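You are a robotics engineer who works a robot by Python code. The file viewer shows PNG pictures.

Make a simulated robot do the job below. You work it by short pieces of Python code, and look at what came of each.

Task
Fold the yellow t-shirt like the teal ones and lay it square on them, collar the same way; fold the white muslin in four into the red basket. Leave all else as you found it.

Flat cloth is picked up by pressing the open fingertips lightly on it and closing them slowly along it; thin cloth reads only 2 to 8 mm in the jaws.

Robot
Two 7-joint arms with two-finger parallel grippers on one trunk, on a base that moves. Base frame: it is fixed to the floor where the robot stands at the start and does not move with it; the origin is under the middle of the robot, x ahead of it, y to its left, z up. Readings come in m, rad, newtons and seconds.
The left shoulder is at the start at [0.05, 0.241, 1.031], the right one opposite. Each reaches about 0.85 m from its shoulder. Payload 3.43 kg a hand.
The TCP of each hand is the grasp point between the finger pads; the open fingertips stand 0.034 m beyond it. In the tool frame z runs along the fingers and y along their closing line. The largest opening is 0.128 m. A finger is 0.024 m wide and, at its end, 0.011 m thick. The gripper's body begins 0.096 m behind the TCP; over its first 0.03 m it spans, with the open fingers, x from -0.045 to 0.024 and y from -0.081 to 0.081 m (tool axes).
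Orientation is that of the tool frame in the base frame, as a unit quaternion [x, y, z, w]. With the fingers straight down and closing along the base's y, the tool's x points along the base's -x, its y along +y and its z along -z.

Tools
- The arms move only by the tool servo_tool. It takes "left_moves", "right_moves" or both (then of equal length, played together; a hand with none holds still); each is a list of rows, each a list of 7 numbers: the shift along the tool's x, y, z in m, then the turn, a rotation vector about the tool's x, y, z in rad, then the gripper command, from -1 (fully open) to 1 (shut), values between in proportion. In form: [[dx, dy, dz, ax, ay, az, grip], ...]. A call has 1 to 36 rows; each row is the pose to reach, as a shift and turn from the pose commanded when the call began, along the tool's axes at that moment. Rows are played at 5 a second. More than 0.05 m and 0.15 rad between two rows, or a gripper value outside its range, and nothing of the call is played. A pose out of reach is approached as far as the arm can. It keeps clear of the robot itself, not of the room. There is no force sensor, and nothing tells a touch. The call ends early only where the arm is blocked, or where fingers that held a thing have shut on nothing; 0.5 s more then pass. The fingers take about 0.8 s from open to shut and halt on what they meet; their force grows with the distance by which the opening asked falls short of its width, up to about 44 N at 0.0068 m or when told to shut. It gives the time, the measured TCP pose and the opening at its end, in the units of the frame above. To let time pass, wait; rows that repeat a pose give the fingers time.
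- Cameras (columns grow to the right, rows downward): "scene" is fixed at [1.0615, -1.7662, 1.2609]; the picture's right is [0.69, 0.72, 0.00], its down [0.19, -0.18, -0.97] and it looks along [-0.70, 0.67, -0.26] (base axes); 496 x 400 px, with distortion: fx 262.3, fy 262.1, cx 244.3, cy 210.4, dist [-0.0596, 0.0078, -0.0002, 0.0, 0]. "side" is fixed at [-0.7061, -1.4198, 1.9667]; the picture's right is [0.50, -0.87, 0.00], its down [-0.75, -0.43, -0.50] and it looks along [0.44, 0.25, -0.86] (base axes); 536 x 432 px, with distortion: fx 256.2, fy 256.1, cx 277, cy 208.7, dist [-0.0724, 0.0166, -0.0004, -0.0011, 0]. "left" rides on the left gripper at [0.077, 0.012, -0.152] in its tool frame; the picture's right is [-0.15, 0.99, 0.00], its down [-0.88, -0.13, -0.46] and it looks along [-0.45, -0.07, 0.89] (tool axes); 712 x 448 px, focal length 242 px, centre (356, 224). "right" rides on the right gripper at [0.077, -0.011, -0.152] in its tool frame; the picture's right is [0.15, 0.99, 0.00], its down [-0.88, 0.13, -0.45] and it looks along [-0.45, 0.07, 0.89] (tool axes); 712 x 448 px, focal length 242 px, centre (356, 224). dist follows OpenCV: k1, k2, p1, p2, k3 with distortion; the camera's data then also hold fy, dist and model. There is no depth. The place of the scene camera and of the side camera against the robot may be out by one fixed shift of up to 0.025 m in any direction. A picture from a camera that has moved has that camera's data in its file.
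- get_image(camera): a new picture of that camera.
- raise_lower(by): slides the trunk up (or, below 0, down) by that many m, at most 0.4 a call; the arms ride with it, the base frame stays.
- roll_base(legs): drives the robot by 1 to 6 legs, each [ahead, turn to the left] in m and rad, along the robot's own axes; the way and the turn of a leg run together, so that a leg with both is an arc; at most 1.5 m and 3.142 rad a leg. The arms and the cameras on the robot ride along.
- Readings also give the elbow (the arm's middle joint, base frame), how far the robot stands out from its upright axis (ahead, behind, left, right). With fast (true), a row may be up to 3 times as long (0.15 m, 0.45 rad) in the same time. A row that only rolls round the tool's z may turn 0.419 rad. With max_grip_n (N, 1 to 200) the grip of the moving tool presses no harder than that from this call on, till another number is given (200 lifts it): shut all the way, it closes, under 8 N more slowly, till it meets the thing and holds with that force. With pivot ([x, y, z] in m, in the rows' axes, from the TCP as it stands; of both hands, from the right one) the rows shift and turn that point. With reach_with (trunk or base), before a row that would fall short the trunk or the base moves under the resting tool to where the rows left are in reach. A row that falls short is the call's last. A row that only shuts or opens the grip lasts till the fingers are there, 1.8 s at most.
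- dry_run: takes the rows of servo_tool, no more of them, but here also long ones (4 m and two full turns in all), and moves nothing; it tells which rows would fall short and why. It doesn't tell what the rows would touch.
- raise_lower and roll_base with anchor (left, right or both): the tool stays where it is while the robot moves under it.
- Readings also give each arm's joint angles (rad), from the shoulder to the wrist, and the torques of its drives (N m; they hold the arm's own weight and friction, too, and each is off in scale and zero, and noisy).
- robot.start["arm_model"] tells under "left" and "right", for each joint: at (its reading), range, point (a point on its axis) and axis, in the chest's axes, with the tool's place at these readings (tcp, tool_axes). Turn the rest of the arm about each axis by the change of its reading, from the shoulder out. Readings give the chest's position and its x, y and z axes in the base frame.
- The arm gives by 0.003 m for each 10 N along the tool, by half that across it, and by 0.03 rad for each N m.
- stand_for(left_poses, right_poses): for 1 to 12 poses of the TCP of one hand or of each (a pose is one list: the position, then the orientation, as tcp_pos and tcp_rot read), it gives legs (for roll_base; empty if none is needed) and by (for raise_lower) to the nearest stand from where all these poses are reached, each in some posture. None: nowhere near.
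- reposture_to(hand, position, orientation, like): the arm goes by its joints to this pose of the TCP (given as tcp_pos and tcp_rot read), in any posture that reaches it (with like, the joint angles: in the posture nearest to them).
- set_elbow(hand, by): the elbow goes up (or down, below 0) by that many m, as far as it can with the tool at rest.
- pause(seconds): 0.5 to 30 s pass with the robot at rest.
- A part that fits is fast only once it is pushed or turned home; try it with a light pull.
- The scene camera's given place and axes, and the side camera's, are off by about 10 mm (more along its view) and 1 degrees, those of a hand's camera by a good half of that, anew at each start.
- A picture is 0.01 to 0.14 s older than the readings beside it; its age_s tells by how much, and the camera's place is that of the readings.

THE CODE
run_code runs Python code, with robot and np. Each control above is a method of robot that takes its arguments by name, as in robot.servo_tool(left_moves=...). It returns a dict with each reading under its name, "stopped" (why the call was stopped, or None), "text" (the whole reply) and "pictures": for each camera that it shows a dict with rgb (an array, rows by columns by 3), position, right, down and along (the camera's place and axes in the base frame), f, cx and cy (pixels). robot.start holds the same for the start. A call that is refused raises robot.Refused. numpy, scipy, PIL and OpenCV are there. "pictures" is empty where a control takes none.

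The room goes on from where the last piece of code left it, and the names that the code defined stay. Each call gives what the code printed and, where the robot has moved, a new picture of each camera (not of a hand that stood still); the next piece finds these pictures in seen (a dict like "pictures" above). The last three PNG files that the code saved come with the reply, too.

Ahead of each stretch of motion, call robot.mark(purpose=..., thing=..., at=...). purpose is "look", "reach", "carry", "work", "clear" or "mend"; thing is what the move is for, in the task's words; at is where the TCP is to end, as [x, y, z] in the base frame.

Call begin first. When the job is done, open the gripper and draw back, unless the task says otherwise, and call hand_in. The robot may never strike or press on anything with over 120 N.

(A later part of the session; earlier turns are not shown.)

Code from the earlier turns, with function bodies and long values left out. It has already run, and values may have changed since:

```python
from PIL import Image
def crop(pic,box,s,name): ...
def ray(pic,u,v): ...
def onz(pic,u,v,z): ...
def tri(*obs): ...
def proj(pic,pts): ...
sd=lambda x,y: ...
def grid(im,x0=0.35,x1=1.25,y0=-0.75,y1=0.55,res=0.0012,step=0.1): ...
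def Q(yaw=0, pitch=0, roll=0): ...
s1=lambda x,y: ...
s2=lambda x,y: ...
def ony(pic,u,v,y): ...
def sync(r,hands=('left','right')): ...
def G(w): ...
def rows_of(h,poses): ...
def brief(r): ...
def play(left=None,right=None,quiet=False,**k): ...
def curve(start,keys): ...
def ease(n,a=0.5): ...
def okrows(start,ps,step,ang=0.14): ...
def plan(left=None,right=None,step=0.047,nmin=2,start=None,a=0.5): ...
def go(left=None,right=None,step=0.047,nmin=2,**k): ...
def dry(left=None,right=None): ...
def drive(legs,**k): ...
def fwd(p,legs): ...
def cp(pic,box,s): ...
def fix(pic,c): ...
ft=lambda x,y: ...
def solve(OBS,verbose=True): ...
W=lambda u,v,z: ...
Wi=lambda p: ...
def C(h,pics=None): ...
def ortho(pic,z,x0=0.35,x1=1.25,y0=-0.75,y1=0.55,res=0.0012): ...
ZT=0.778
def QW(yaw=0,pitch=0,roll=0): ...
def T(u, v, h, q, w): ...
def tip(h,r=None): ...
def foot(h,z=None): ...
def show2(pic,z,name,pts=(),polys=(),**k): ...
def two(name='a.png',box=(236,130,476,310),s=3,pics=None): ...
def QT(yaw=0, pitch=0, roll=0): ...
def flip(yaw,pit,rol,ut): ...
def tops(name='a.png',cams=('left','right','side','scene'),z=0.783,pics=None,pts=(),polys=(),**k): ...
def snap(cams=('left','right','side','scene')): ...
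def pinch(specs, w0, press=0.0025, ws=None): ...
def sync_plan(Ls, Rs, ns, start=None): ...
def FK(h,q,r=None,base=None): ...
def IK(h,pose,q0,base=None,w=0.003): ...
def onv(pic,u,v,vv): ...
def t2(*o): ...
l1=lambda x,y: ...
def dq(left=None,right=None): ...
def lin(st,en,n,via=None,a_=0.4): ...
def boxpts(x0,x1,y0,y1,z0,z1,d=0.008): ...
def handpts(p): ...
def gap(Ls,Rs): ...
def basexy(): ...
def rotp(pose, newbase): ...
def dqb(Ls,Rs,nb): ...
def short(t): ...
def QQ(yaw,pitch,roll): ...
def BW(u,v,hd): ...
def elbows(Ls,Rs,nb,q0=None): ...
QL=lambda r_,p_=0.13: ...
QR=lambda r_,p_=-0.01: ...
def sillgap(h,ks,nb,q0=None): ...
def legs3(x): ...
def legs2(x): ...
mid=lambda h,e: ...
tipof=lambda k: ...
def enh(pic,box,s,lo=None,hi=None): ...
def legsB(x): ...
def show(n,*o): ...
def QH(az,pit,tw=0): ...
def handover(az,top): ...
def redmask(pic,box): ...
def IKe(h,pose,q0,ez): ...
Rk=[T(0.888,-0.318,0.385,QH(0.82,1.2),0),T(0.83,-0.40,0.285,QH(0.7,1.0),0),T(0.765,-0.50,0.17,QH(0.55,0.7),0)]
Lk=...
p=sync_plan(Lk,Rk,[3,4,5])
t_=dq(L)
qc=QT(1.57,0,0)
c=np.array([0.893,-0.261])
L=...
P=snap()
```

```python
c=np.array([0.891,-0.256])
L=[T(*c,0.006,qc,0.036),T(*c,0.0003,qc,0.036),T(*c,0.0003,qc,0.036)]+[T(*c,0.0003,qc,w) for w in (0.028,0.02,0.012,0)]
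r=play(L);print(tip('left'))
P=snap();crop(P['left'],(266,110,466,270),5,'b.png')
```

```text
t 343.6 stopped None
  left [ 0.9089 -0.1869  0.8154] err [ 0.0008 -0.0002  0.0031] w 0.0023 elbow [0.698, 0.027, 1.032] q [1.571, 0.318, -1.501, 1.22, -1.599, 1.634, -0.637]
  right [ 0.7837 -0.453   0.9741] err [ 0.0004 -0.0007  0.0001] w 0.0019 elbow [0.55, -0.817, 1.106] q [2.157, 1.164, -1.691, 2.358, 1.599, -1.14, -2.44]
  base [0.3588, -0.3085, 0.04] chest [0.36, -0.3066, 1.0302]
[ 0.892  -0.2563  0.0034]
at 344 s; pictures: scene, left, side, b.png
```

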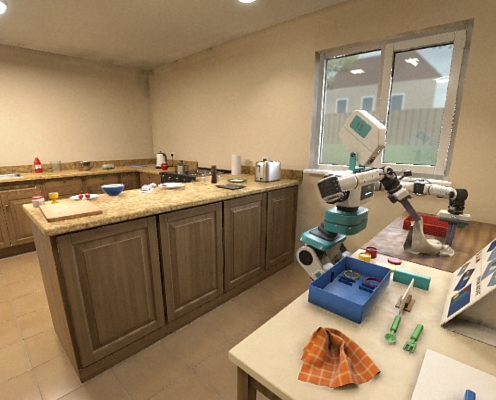

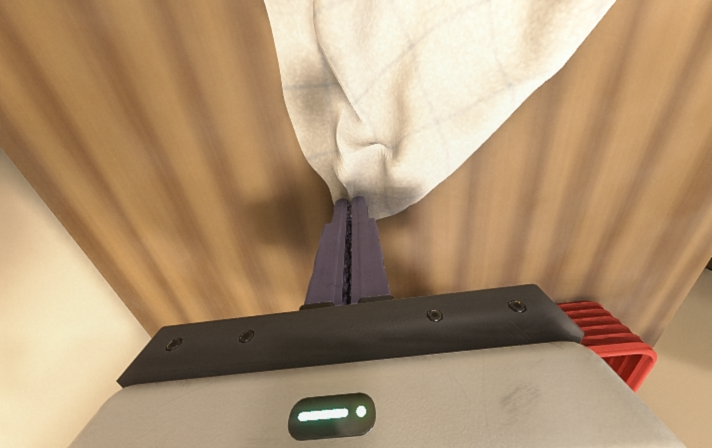

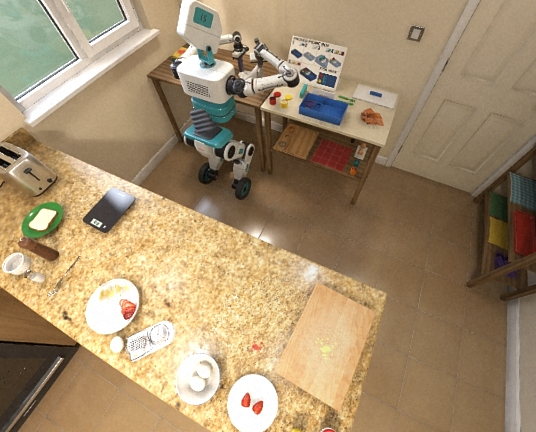

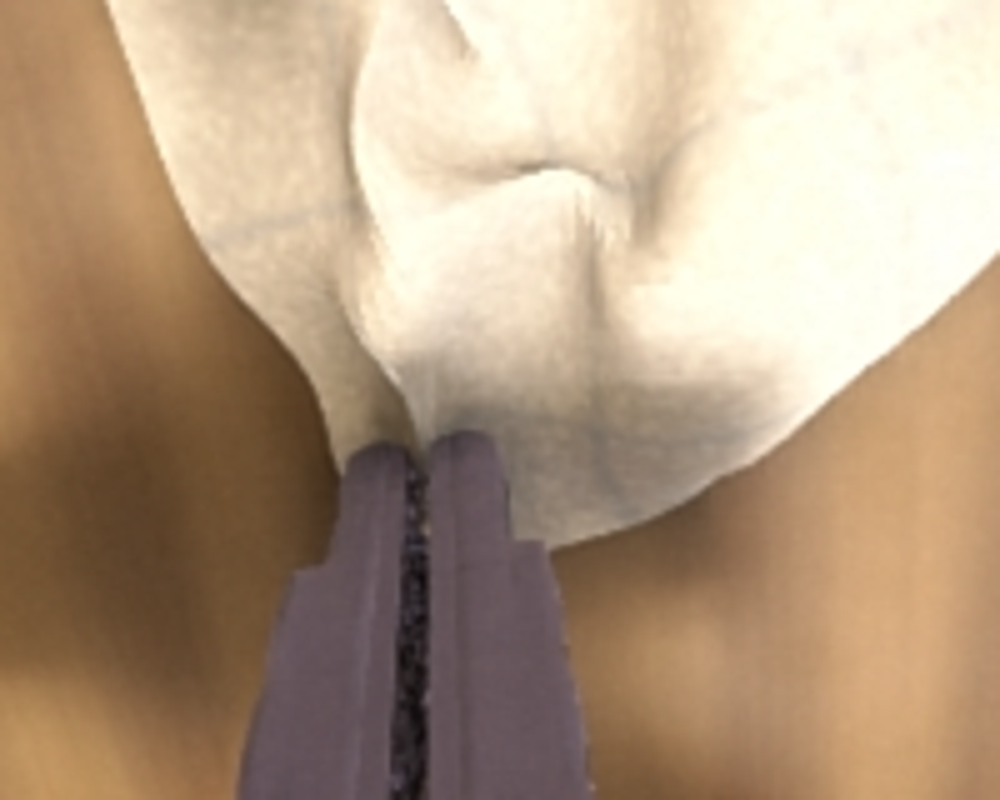

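```python
robot.mark(purpose='work',thing='white muslin',at=list(map(float,W(0.88,-0.175,ZT+0.32))))
Lk=[T(0.889,-0.255,0.04,QT(1.6,0.02,0),0),T(0.885,-0.225,0.17,QT(1.8,0.12,-0.2),0),T(0.88,-0.175,0.29,QT(2.0,0.25,-0.4),0)]
Rk=[T(0.775,-0.503,0.18,QH(0.56,0.7),0),T(0.83,-0.52,0.235,QH(0.62,0.75),0),T(0.88,-0.53,0.29,QH(0.7,0.8),0)]
p=sync_plan(Lk,Rk,[2,4,5])
print([round(float(np.linalg.norm(tipof(l)-tipof(r_))),3) for l,r_ in zip(p['left'],p['right'])])
t_=dq(**p);print(t_,gap(p['left'],p['right']).min())
if 'every row' in t_:
    r=play(**p)
    P=snap()
    crop(P['scene'],(406,150,496,265),8,'a.png');crop(P['side'],(210,0,310,100),9,'b.png');Image.fromarray(np.vstack([P['left']['rgb'],P['right']['rgb']])).save('c.png')
```

```text
[0.315, 0.307, 0.3, 0.299, 0.302, 0.307, 0.313, 0.322, 0.332, 0.343, 0.355]
every row is in reach 0.154
t 346.4 stopped None
  left [ 0.8816 -0.0946  1.0989] err [0.0001 0.     0.0006] w 0.0023 elbow [0.625, 0.13, 1.125] q [1.925, 0.695, -1.182, 1.34, -1.318, 1.759, -0.262]
  right [ 0.9014 -0.4783  1.0918] err [ 0.0008 -0.0006  0.0001] w 0.0019 elbow [0.615, -0.782, 1.086] q [1.817, 0.962, -1.148, 1.73, 1.733, -1.36, -3.011]
  base [0.3588, -0.3085, 0.04] chest [0.3603, -0.3066, 1.031]
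at 347 s; pictures: scene, right, left, side, a.png, b.png, c.png
```

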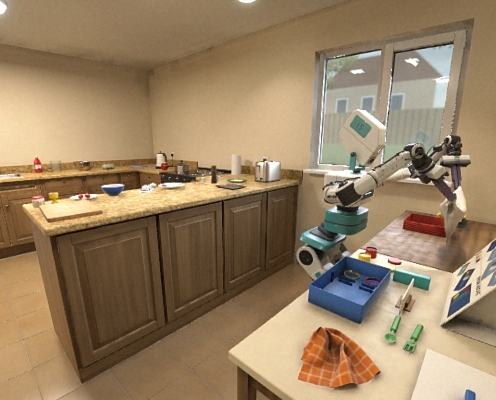

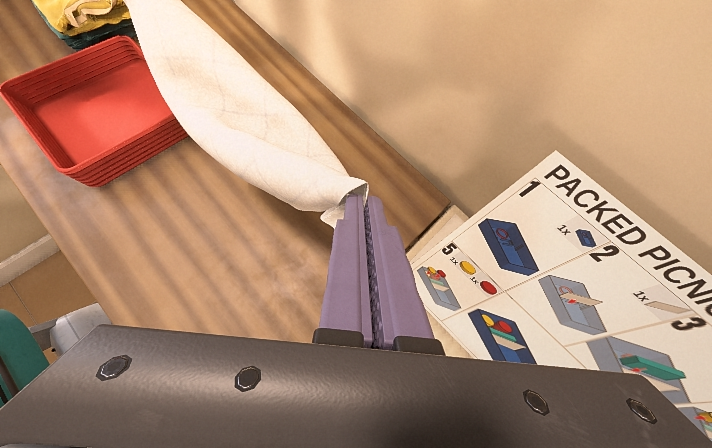

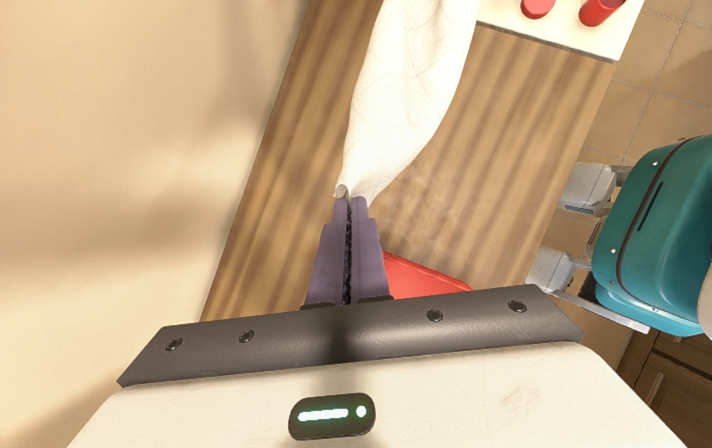

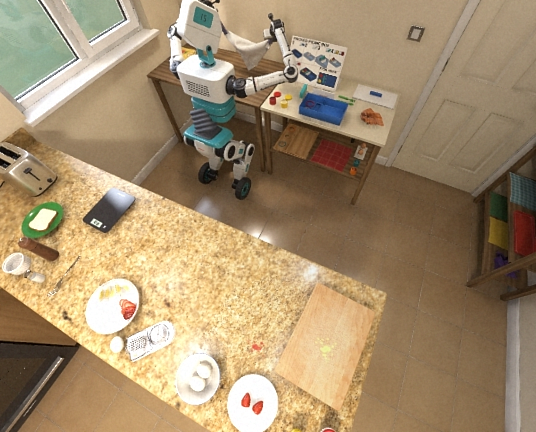

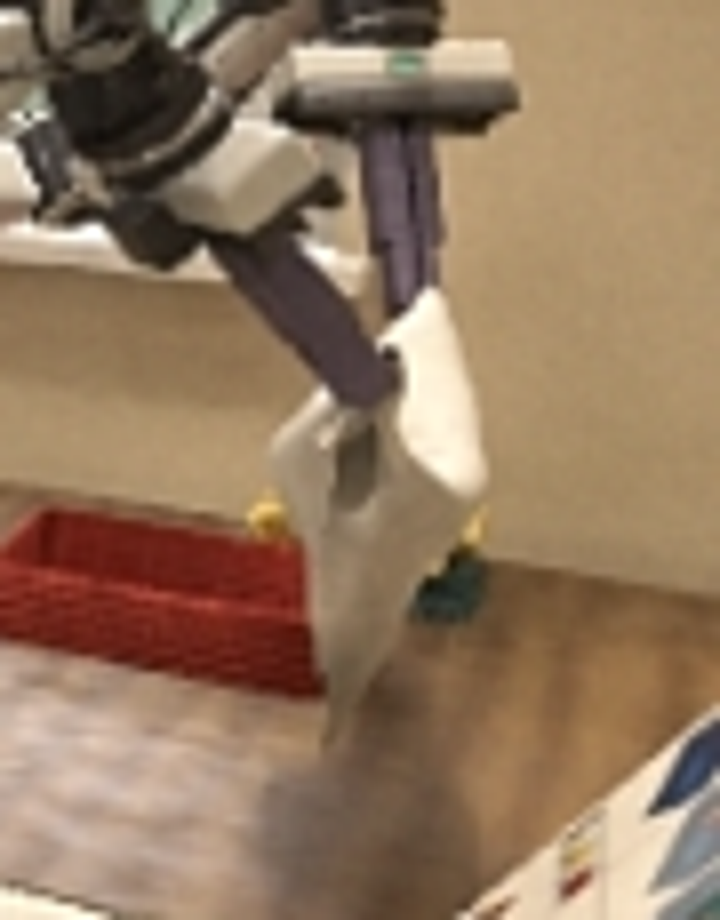

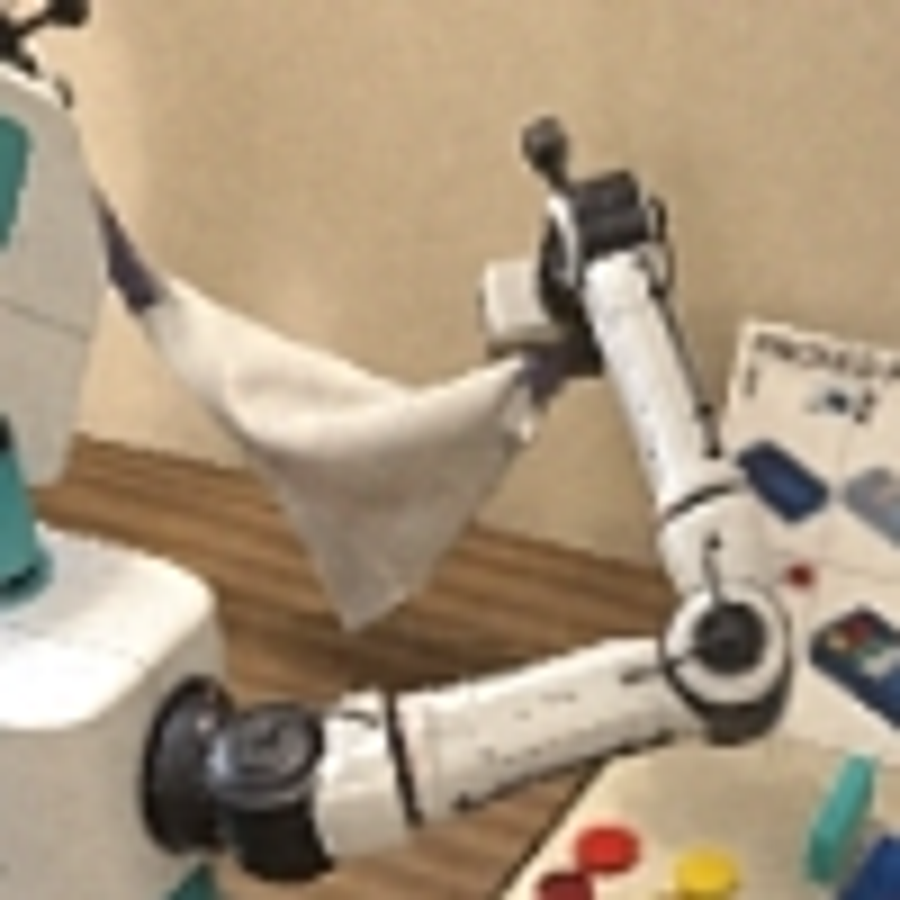

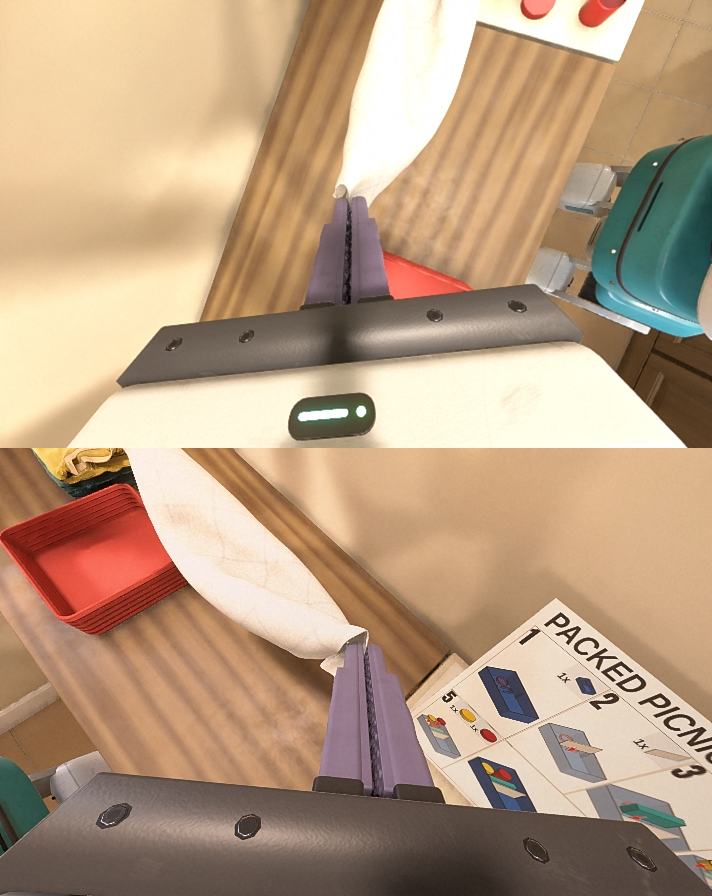

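```python
P=snap()
crop(P['scene'],(426,170,486,255),12,'a.png');crop(P['side'],(220,25,280,80),16,'b.png')
```

```text
at 347 s; pictures: a.png, b.png
```

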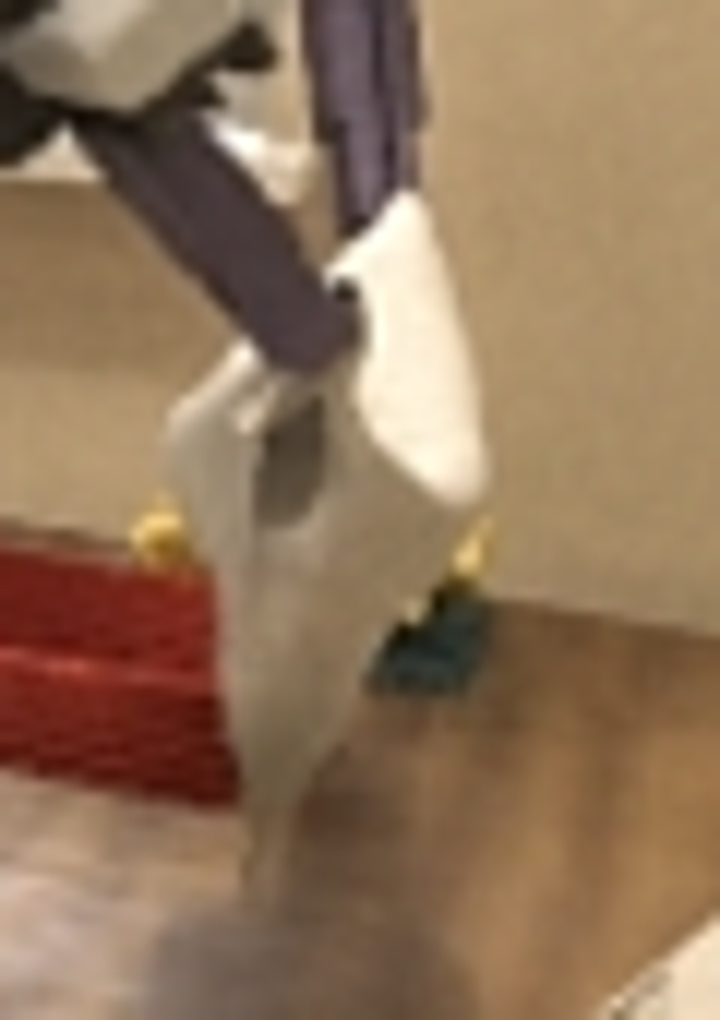

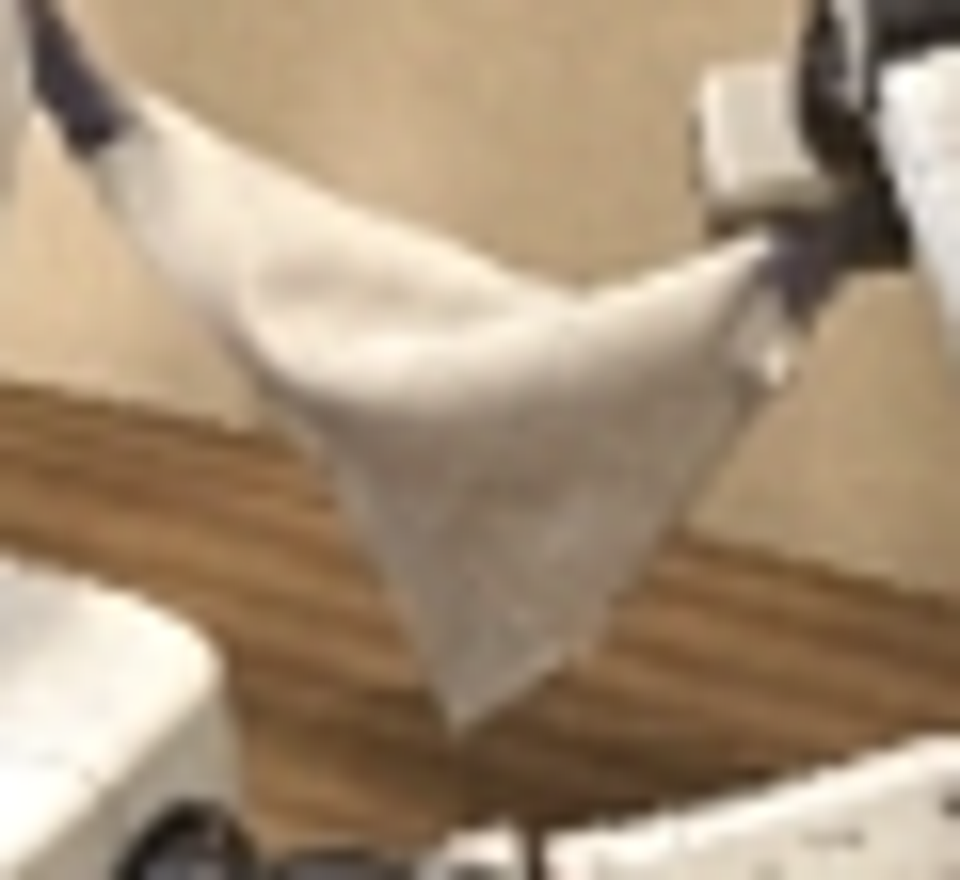

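```python
A_=cp(C('scene',P),(426,170,486,255),12);B_=cp(C('side',P),(220,25,280,80),16)
print(t2(A_(265,915),B_(455,735)))
Lk=[T(0.868,-0.17,0.25,QT(2.0,0.25,-0.38),0),T(0.78,-0.168,0.15,QT(1.95,0.25,-0.3),0),T(0.70,-0.168,0.055,QT(1.9,0.25,-0.2),0),T(0.665,-0.168,0.02,QT(1.9,0.2,-0.12),0)]
Rk=[T(0.868,-0.535,0.25,QH(0.66,0.78),0),T(0.785,-0.537,0.15,QH(0.6,0.55),0),T(0.71,-0.537,0.06,QH(0.55,0.3),0),T(0.68,-0.537,0.025,QH(0.5,0.2),0)]
p=sync_plan(Lk,Rk,[2,4,4,2])
t_=dq(**p);print(t_)
e=elbows(p['left'],p['right'],basexy());print(e)
```

```text
(array([ 0.8928, -0.3213,  0.0199]), array([0.0011, 0.0011]))
left hand would fall short: row 12 (row 12: joint 4 at its end (1 is at the shoulder); short by 0.005 m and 0.0 rad; the last pose is in reach with the trunk moved by -0.05 m; with reach_with the robot looks for a place from which the rows are in reach)
{'left': (array([0.57 , 0.159, 1.03 ]), array([ 1.55,  1.06, -1.4 ,  2.51, -1.64,  1.53,  0.26]), np.float64(0.0019)), 'right': (array([ 0.534, -0.845,  1.037]), array([ 1.6 ,  1.06, -1.44,  2.39,  1.55, -1.53, -2.33]), np.float64(0.0))}
at 347 s; pictures: scene, side
```

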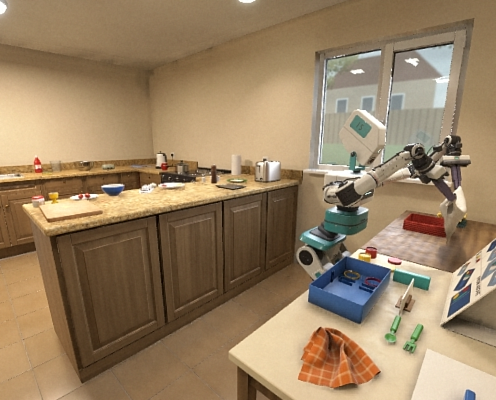

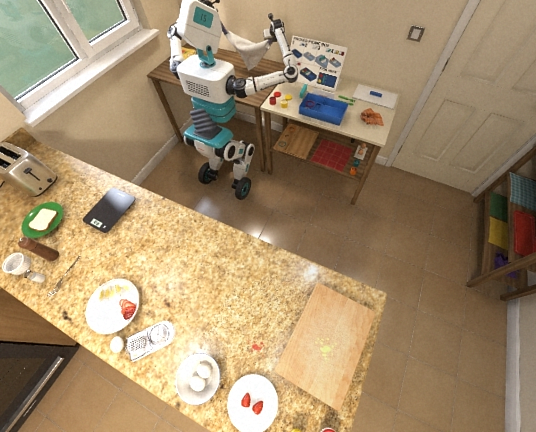

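```python
Lk=[T(0.865,-0.171,0.258,QT(2.0,0.25,-0.38),0),T(0.765,-0.17,0.16,QT(1.95,0.15,-0.27),0),T(0.68,-0.17,0.065,QT(1.9,0.03,-0.15),0),T(0.645,-0.17,0.025,QT(1.9,-0.03,-0.08),0)]
Rk=[T(0.865,-0.536,0.258,QH(0.66,0.78),0),T(0.768,-0.538,0.16,QH(0.6,0.5),0),T(0.688,-0.538,0.065,QH(0.55,0.22),0),T(0.655,-0.538,0.022,QH(0.5,0.1),0)]
p=sync_plan(Lk,Rk,[2,4,4,2])
t_=dq(**p);print(t_)
if 'every row' in t_:
    r=play(**p)
    P=snap()
    tops('a.png',cams=('left','right'),pics=P,z=ZT+0.004,x0=0.58,x1=1.0,y0=-0.6,y1=-0.1,res=0.0008)
    crop(P['scene'],(366,190,486,280),8,'b.png');crop(P['side'],(220,40,290,110),12,'c.png')
```

```text
every row is in reach
t 349.9 stopped None
  left [ 0.6572 -0.1175  0.8368] err [ 0.0002 -0.0004 -0.0001] w 0.0023 elbow [0.582, 0.188, 1.036] q [1.576, 0.969, -1.41, 2.368, -1.414, 1.611, 0.202]
  right [ 0.6923 -0.4883  0.8336] err [ 0.0007 -0.0005 -0.0002] w 0.0019 elbow [0.608, -0.793, 1.042] q [1.616, 1.028, -1.464, 2.398, 1.62, -1.587, -2.297]
  base [0.3588, -0.3085, 0.04] chest [0.3603, -0.3066, 1.0317]
at 350 s; pictures: scene, right, left, side, a.png, b.png, c.png
```

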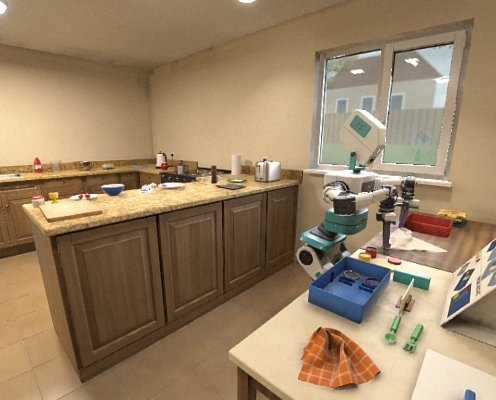

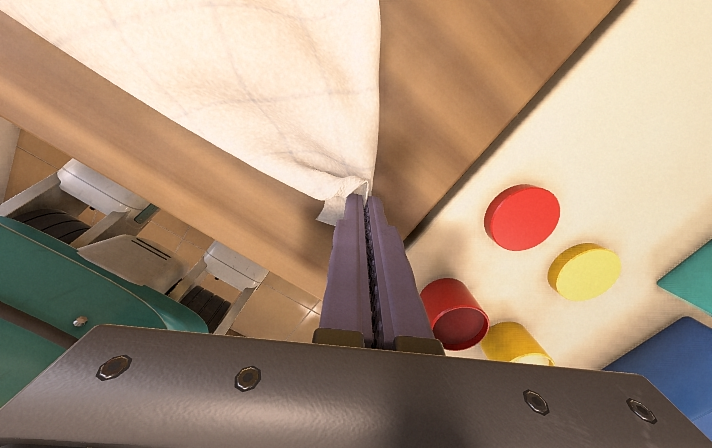

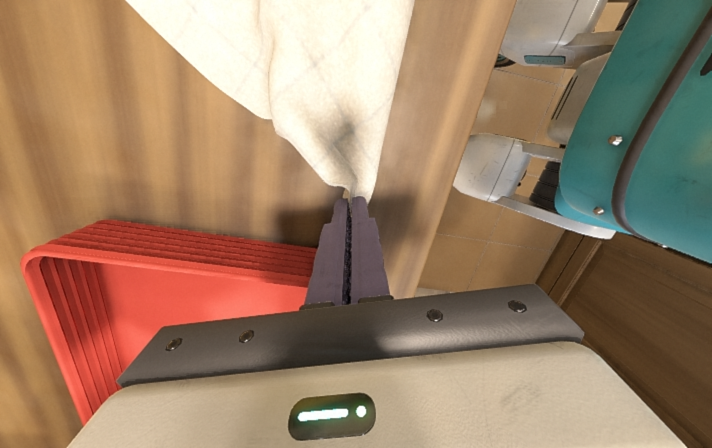

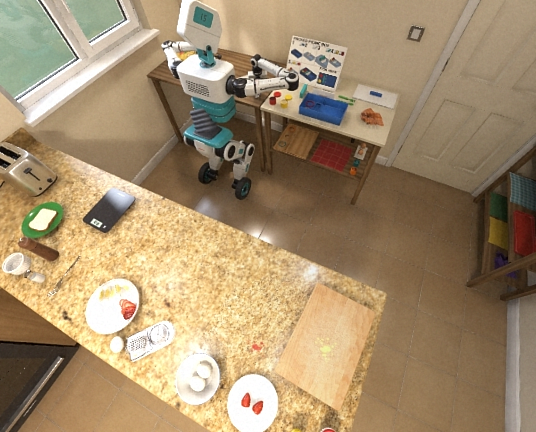

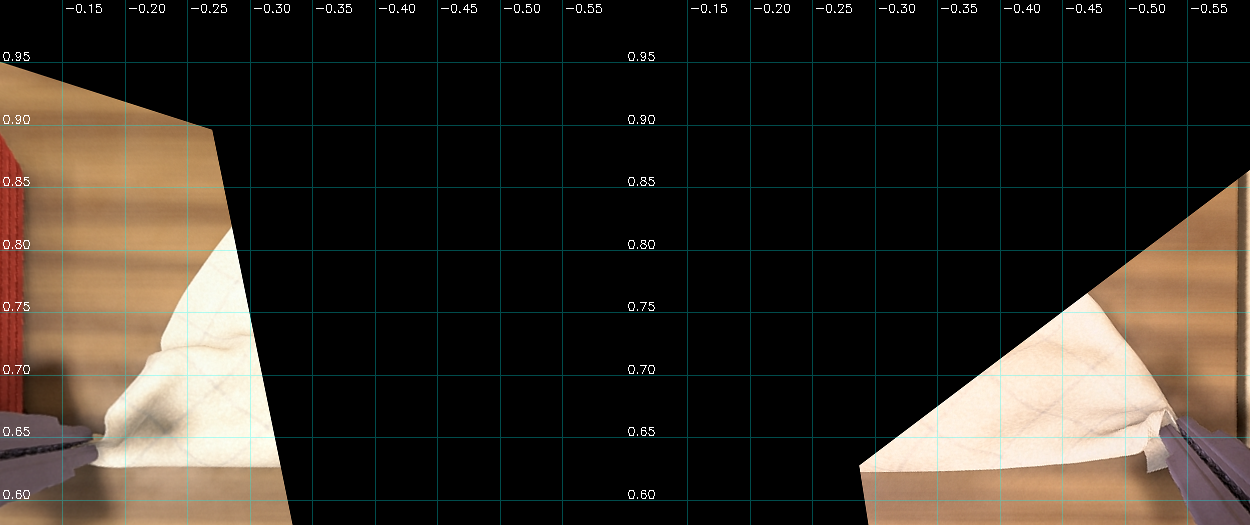

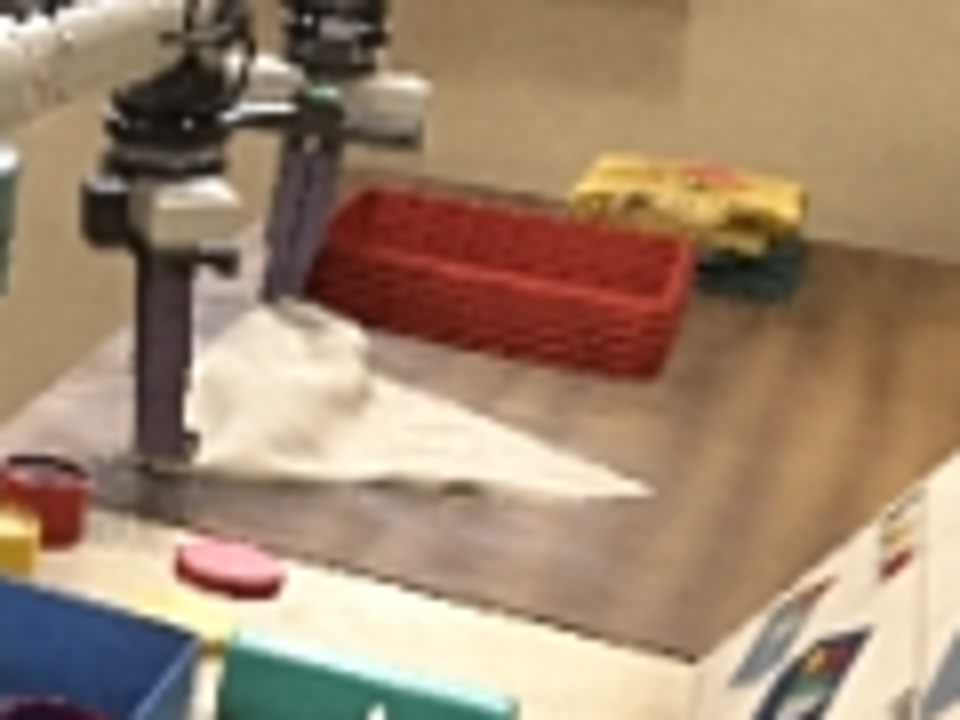

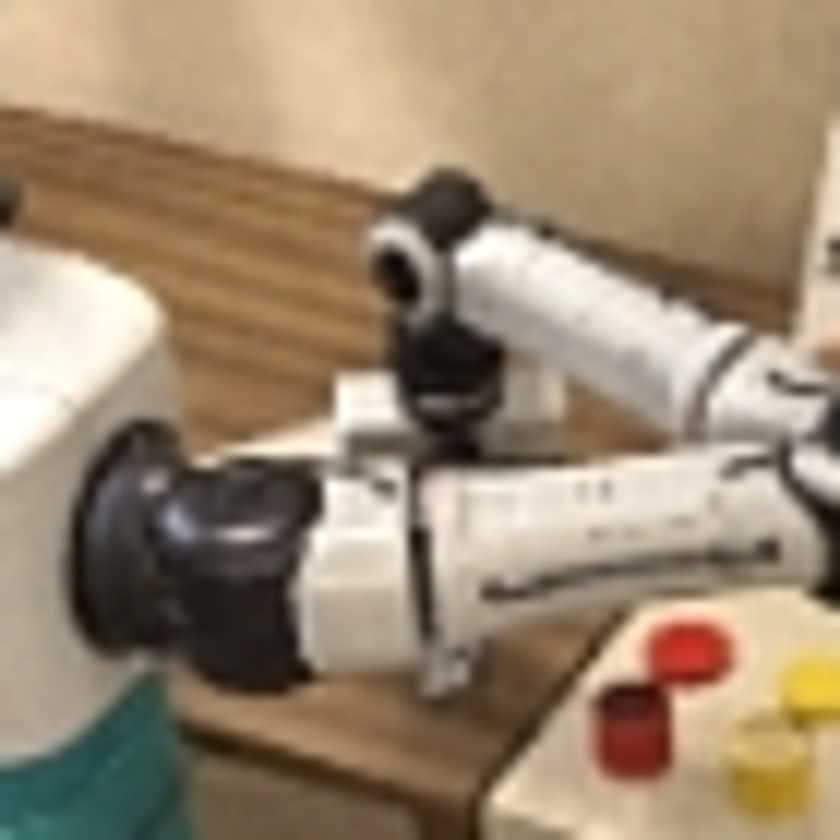

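```python
K=Wi(onz(*cp(C('scene',P),(366,190,486,280),8)(655,490),ZT+0.003));print(K)
robot.mark(purpose='reach',thing='white muslin',at=list(map(float,W(K[0]-0.025,K[1],ZT+0.036))))
Rr=[T(0.655,-0.538,0.022,QH(0.5,0.1),0.02),T(0.652,-0.543,0.04,QH(0.48,0.1),0.022)]
Rr+=plan(right=[T(0.70,-0.5,0.085,QT(3.35,0.08,0.03),0.03),T(K[0]-0.03,K[1]-0.005,0.055,QT(2.51,0,0),0.036)],start={'right':Rr[-1]})['right']
t_=dq(right=Rr);print(len(Rr),t_)
if 'every row' in t_:
    r=play(right=Rr)
    P=snap()
    tops('a.png',cams=('right',),pics=P,z=ZT+0.003,x0=0.58,x1=0.98,y0=-0.6,y1=-0.12,res=0.0005,polys=[foot('right')[:4],foot('right')[4:]])
```

```text
[ 0.8966 -0.3523  0.781 ]
13 every row is in reach
t 353.5 stopped None
  left [ 0.6576 -0.1173  0.8374] err [ 0.0006 -0.0002  0.0005] w 0.0023 elbow [0.582, 0.188, 1.035] q [1.58, 0.969, -1.407, 2.365, -1.407, 1.614, 0.201]
  right [ 0.8915 -0.29    0.8672] err [-0.     -0.0004  0.0002] w 0.0359 elbow [0.728, -0.539, 1.074] q [1.709, 0.084, -1.552, 1.094, 1.677, -1.667, -1.531]
  base [0.3588, -0.3085, 0.04] chest [0.3603, -0.3066, 1.0304]
at 354 s; pictures: scene, right, side, a.png
```

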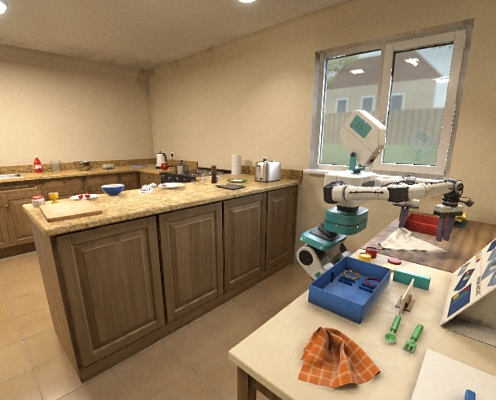

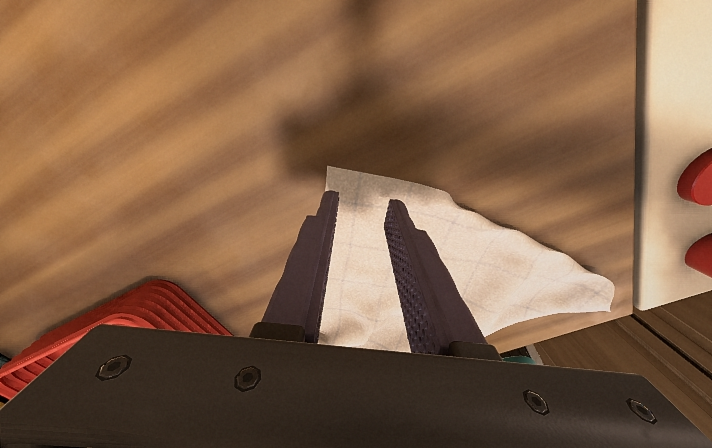

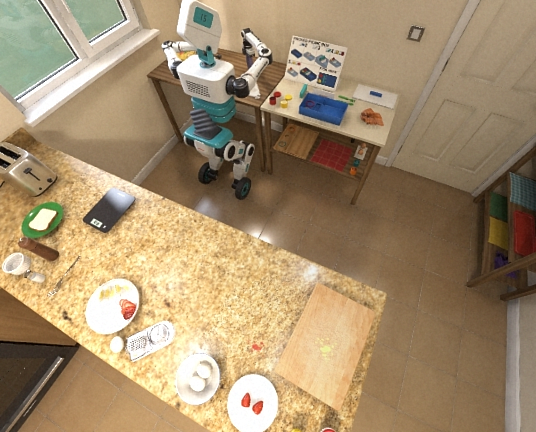

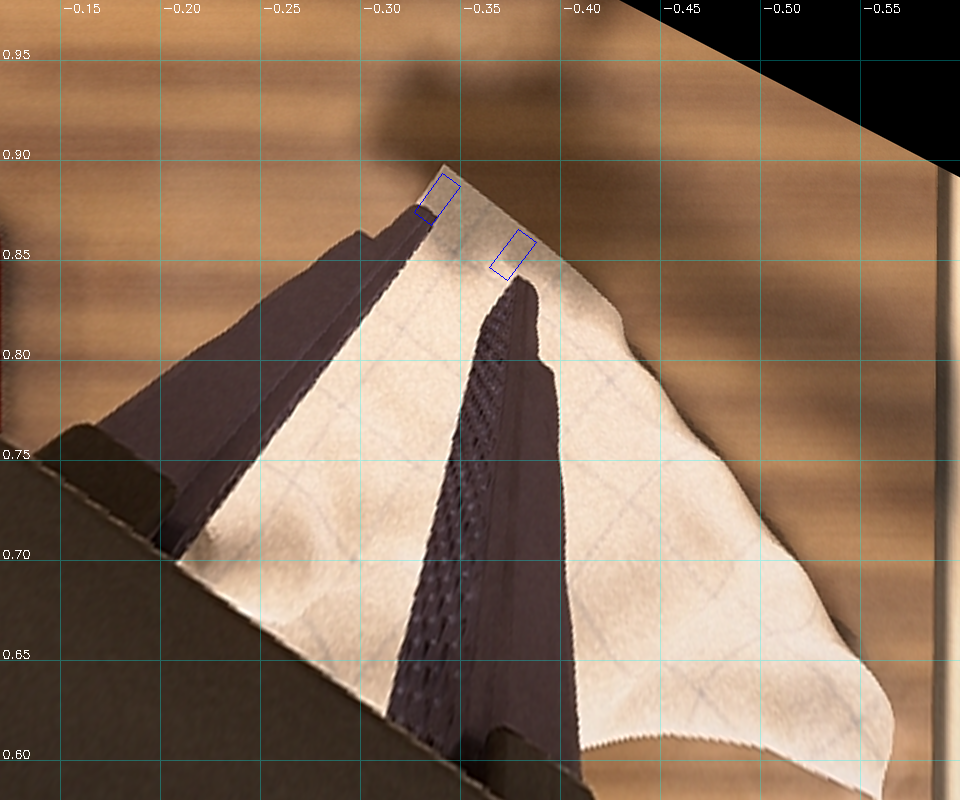

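```python
c=np.array([0.8655,-0.356]);qk=QT(2.51,0,0)
Rr=[T(*c,0.025,qk,0.036),T(*c,0.008,qk,0.036),T(*c,0.0003,qk,0.036),T(*c,0.0003,qk,0.036)]+[T(*c,0.0003,qk,w) for w in (0.028,0.02,0.012,0)]
r=play(right=Rr);print(tip('right'))
P=snap();crop(P['right'],(266,130,466,290),5,'b.png')
```

```text
t 360.9 stopped None
  left [ 0.6573 -0.1173  0.8375] err [ 0.0003 -0.0002  0.0006] w 0.0023 elbow [0.582, 0.189, 1.036] q [1.574, 0.97, -1.41, 2.367, -1.414, 1.611, 0.201]
  right [ 0.8912 -0.2882  0.8151] err [0.0009 0.0002 0.0028] w 0.0023 elbow [0.73, -0.543, 1.049] q [1.627, 0.098, -1.6, 1.136, 1.627, -1.569, -1.51]
  base [0.3588, -0.3085, 0.04] chest [0.36, -0.3066, 1.0326]
[ 0.8666 -0.3558  0.0031]
at 361 s; pictures: scene, right, side, b.png
```

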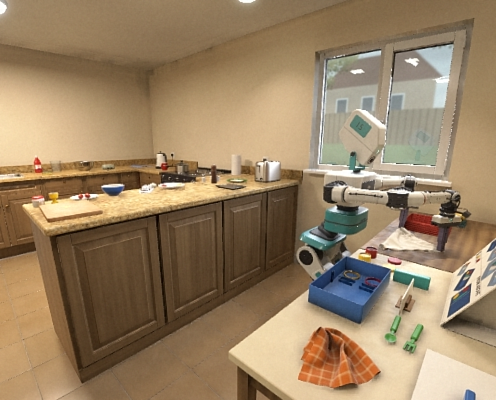

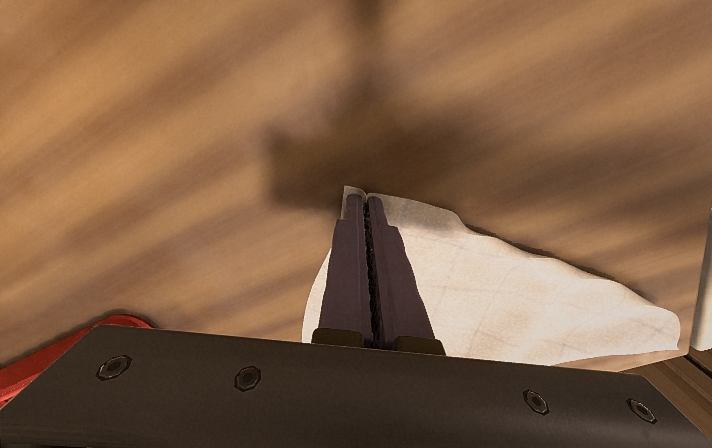

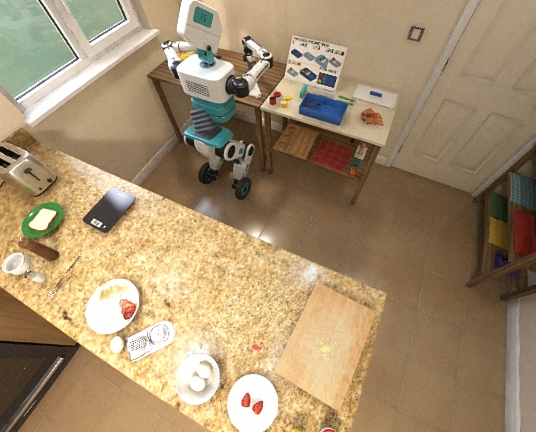

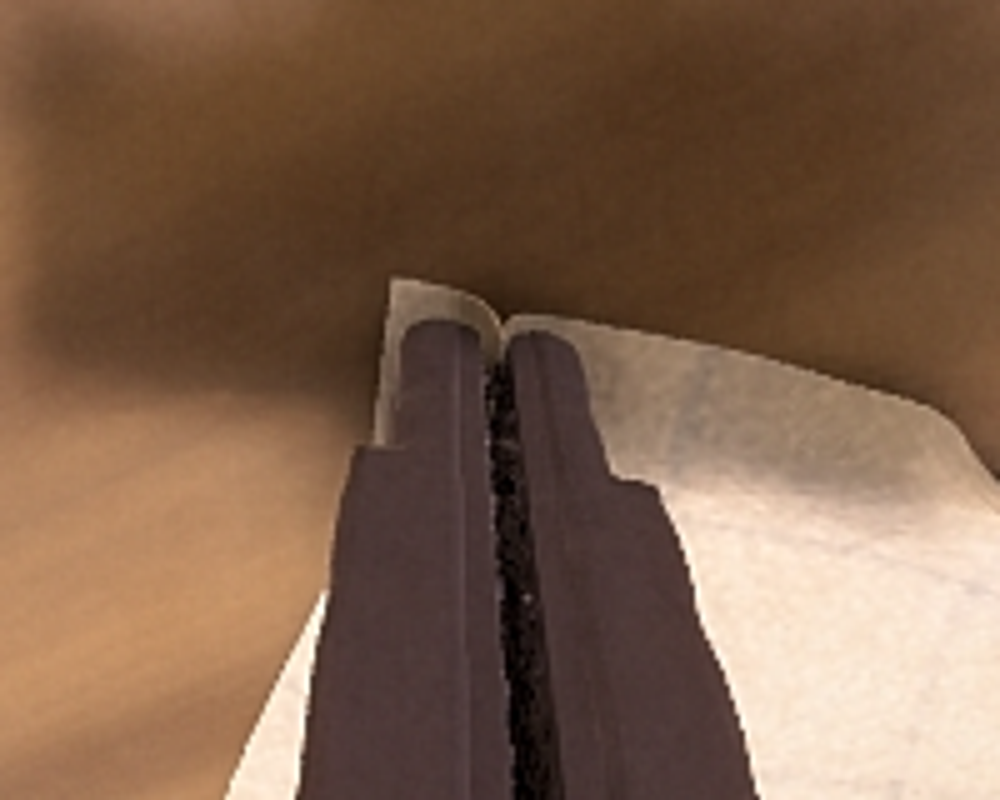

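```python
robot.mark(purpose='work',thing='white muslin',at=list(map(float,W(0.93,-0.205,ZT+0.37))))
def pair(cu,cv,h,az,dist,pit,inl=0.0,hl=None):
    # az: direction from the left pinch to the right pinch
    d=np.array([np.cos(az),np.sin(az)]);c=np.array([cu,cv]);yaw=az+np.pi
    return T(*(c-d*dist/2),h if hl is None else hl,QT(yaw,pit,-inl),0),T(*(c+d*dist/2),h,QT(yaw,pit,inl),0)
k1=(T(0.65,-0.172,0.05,QT(1.93,-0.02,-0.07),0),T(0.862,-0.358,0.04,QT(2.46,0.02,0),0))
k2=pair(0.79,-0.305,0.18,-1.05,0.282,0.12,0.05);k3=pair(0.87,-0.345,0.31,-1.45,0.285,0.3,0.1);k4=pair(0.92,-0.35,0.34,-1.571,0.288,0.4,0.1)
p=sync_plan([k1[0],k2[0],k3[0],k4[0]],[k1[1],k2[1],k3[1],k4[1]],[2,5,5,3])
print([round(float(np.linalg.norm(tipof(l)-tipof(r_))),3) for l,r_ in zip(p['left'],p['right'])])
t_=dq(**p);print(t_,gap(p['left'],p['right']).min())
if 'every row' in t_:
    r=play(**p)
    P=snap()
    crop(P['scene'],(406,150,496,265),8,'a.png');crop(P['side'],(210,0,310,100),9,'b.png');Image.fromarray(np.vstack([P['left']['rgb'],P['right']['rgb']])).save('c.png')
```

```text
[0.286, 0.282, 0.28, 0.279, 0.28, 0.281, 0.282, 0.282, 0.282, 0.283, 0.284, 0.285, 0.285, 0.287, 0.288]
every row is in reach 0.136
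t 364.5 stopped None
  left [ 0.9198 -0.1321  1.1493] err [0.0001 0.0004 0.0001] w 0.0023 elbow [0.634, 0.046, 1.203] q [2.19, 0.393, -1.475, 1.073, -1.419, 1.772, -0.787]
  right [ 0.943  -0.4256  1.1498] err [0.0007 0.0003 0.0006] w 0.0023 elbow [0.671, -0.623, 1.197] q [2.155, 0.351, -1.419, 0.997, 1.686, -1.78, -0.887]
  base [0.3588, -0.3085, 0.04] chest [0.3603, -0.3066, 1.0306]
at 365 s; pictures: scene, right, left, side, a.png, b.png, c.png
```

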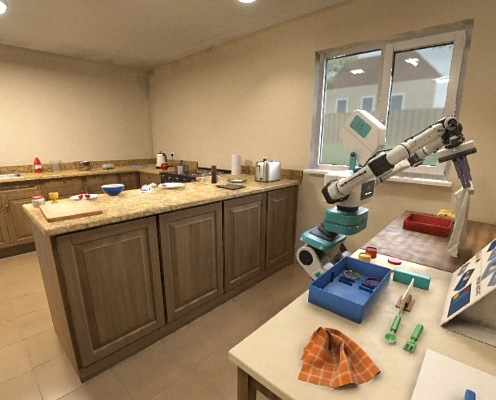

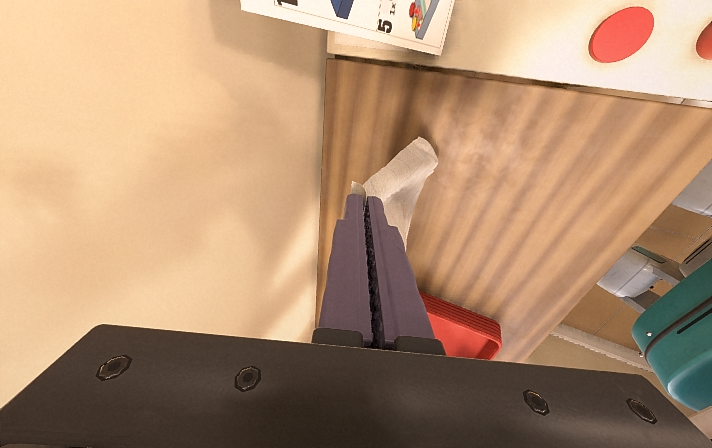

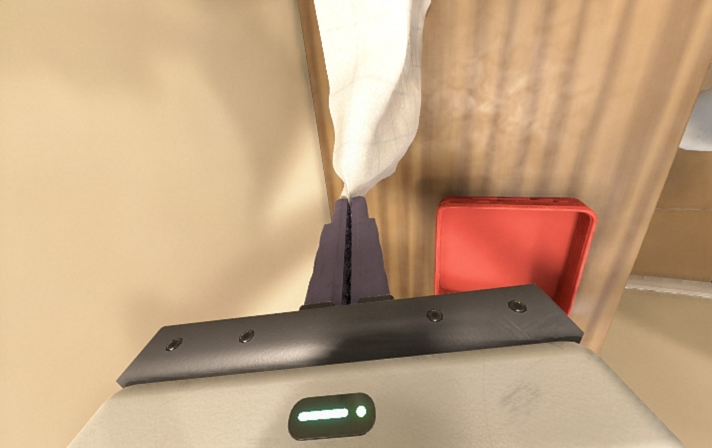

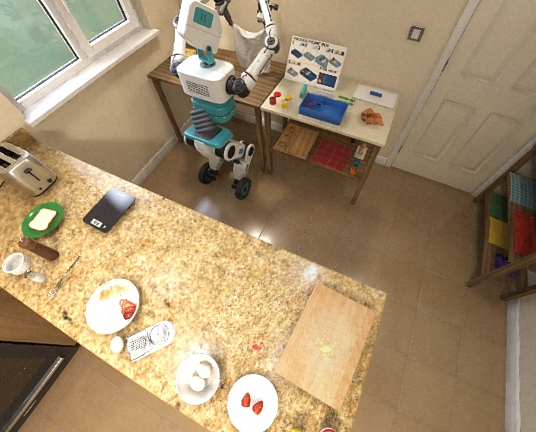

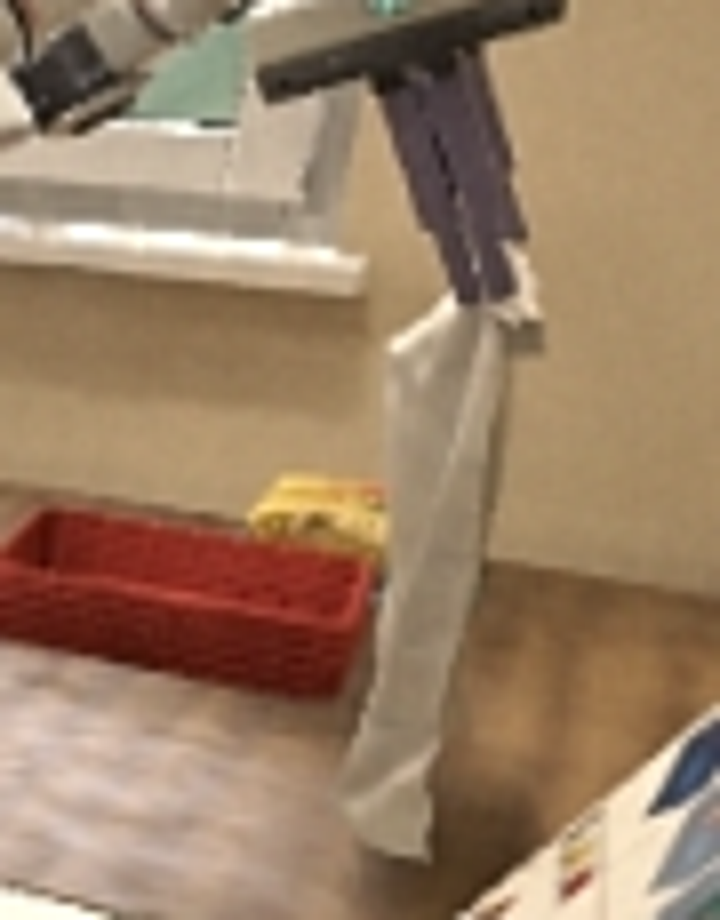

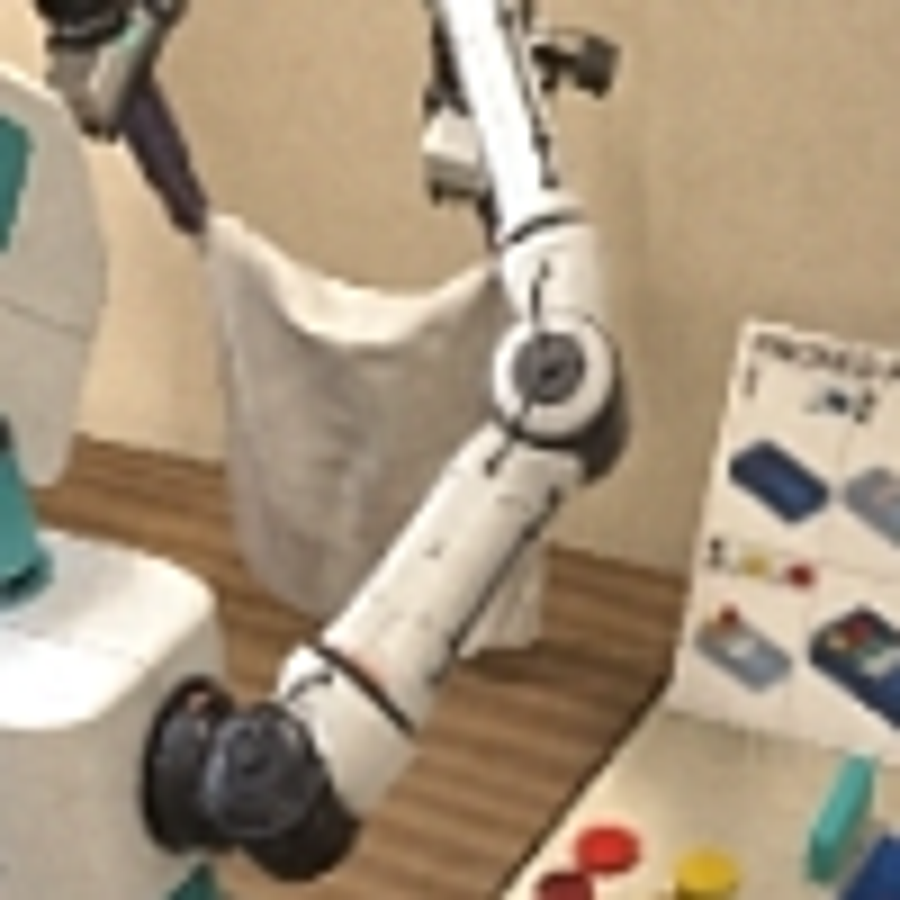

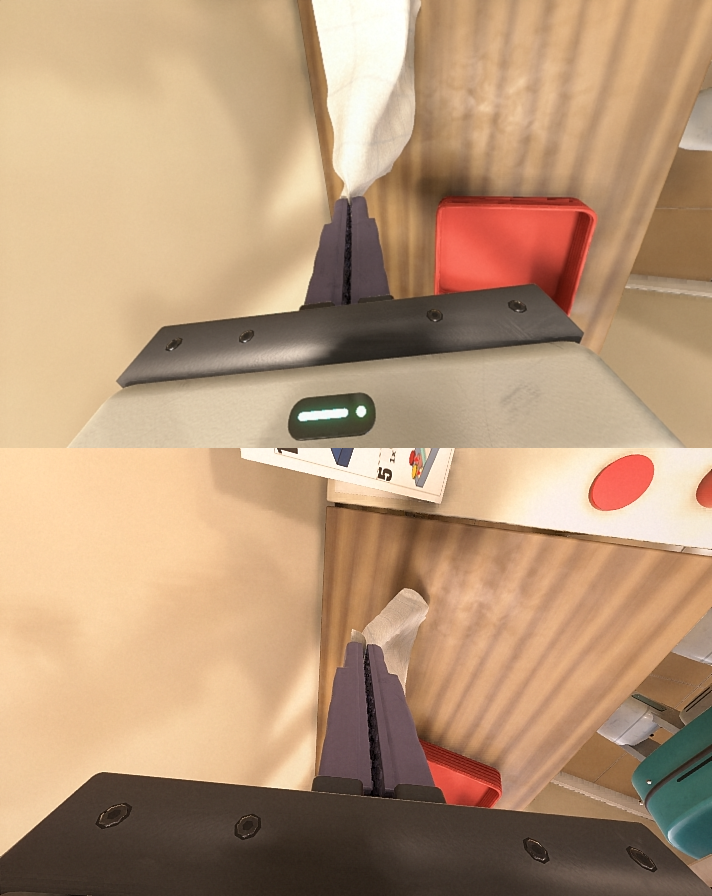

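```python
k=pair(0.955,-0.35,0.37,-1.571,0.306,0.55,0.08)
p=sync_plan([k[0]],[k[1]],[4])
t_=dq(**p);print(t_)
if 'every row' in t_:
    r=play(**p);r=robot.pause(seconds=1)
    P=snap()
    crop(P['scene'],(426,150,496,265),8,'a.png');crop(P['side'],(210,0,310,100),9,'b.png');Image.fromarray(np.vstack([P['left']['rgb'],P['right']['rgb']])).save('c.png')
```

```text
every row is in reach
t 368.8 stopped None
  left [ 0.9497 -0.1224  1.1772] err [ 0.0002 -0.0004  0.0003] w 0.0023 elbow [0.631, 0.041, 1.21] q [2.218, 0.375, -1.489, 1.026, -1.515, 1.684, -0.838]
  right [ 0.9734 -0.4317  1.1774] err [0.0001 0.     0.0005] w 0.0023 elbow [0.668, -0.619, 1.204] q [2.178, 0.337, -1.422, 0.949, 1.588, -1.689, -0.937]
  base [0.3588, -0.3085, 0.04] chest [0.3604, -0.3066, 1.0306]
at 370 s; pictures: scene, right, left, side, a.png, b.png, c.png
```

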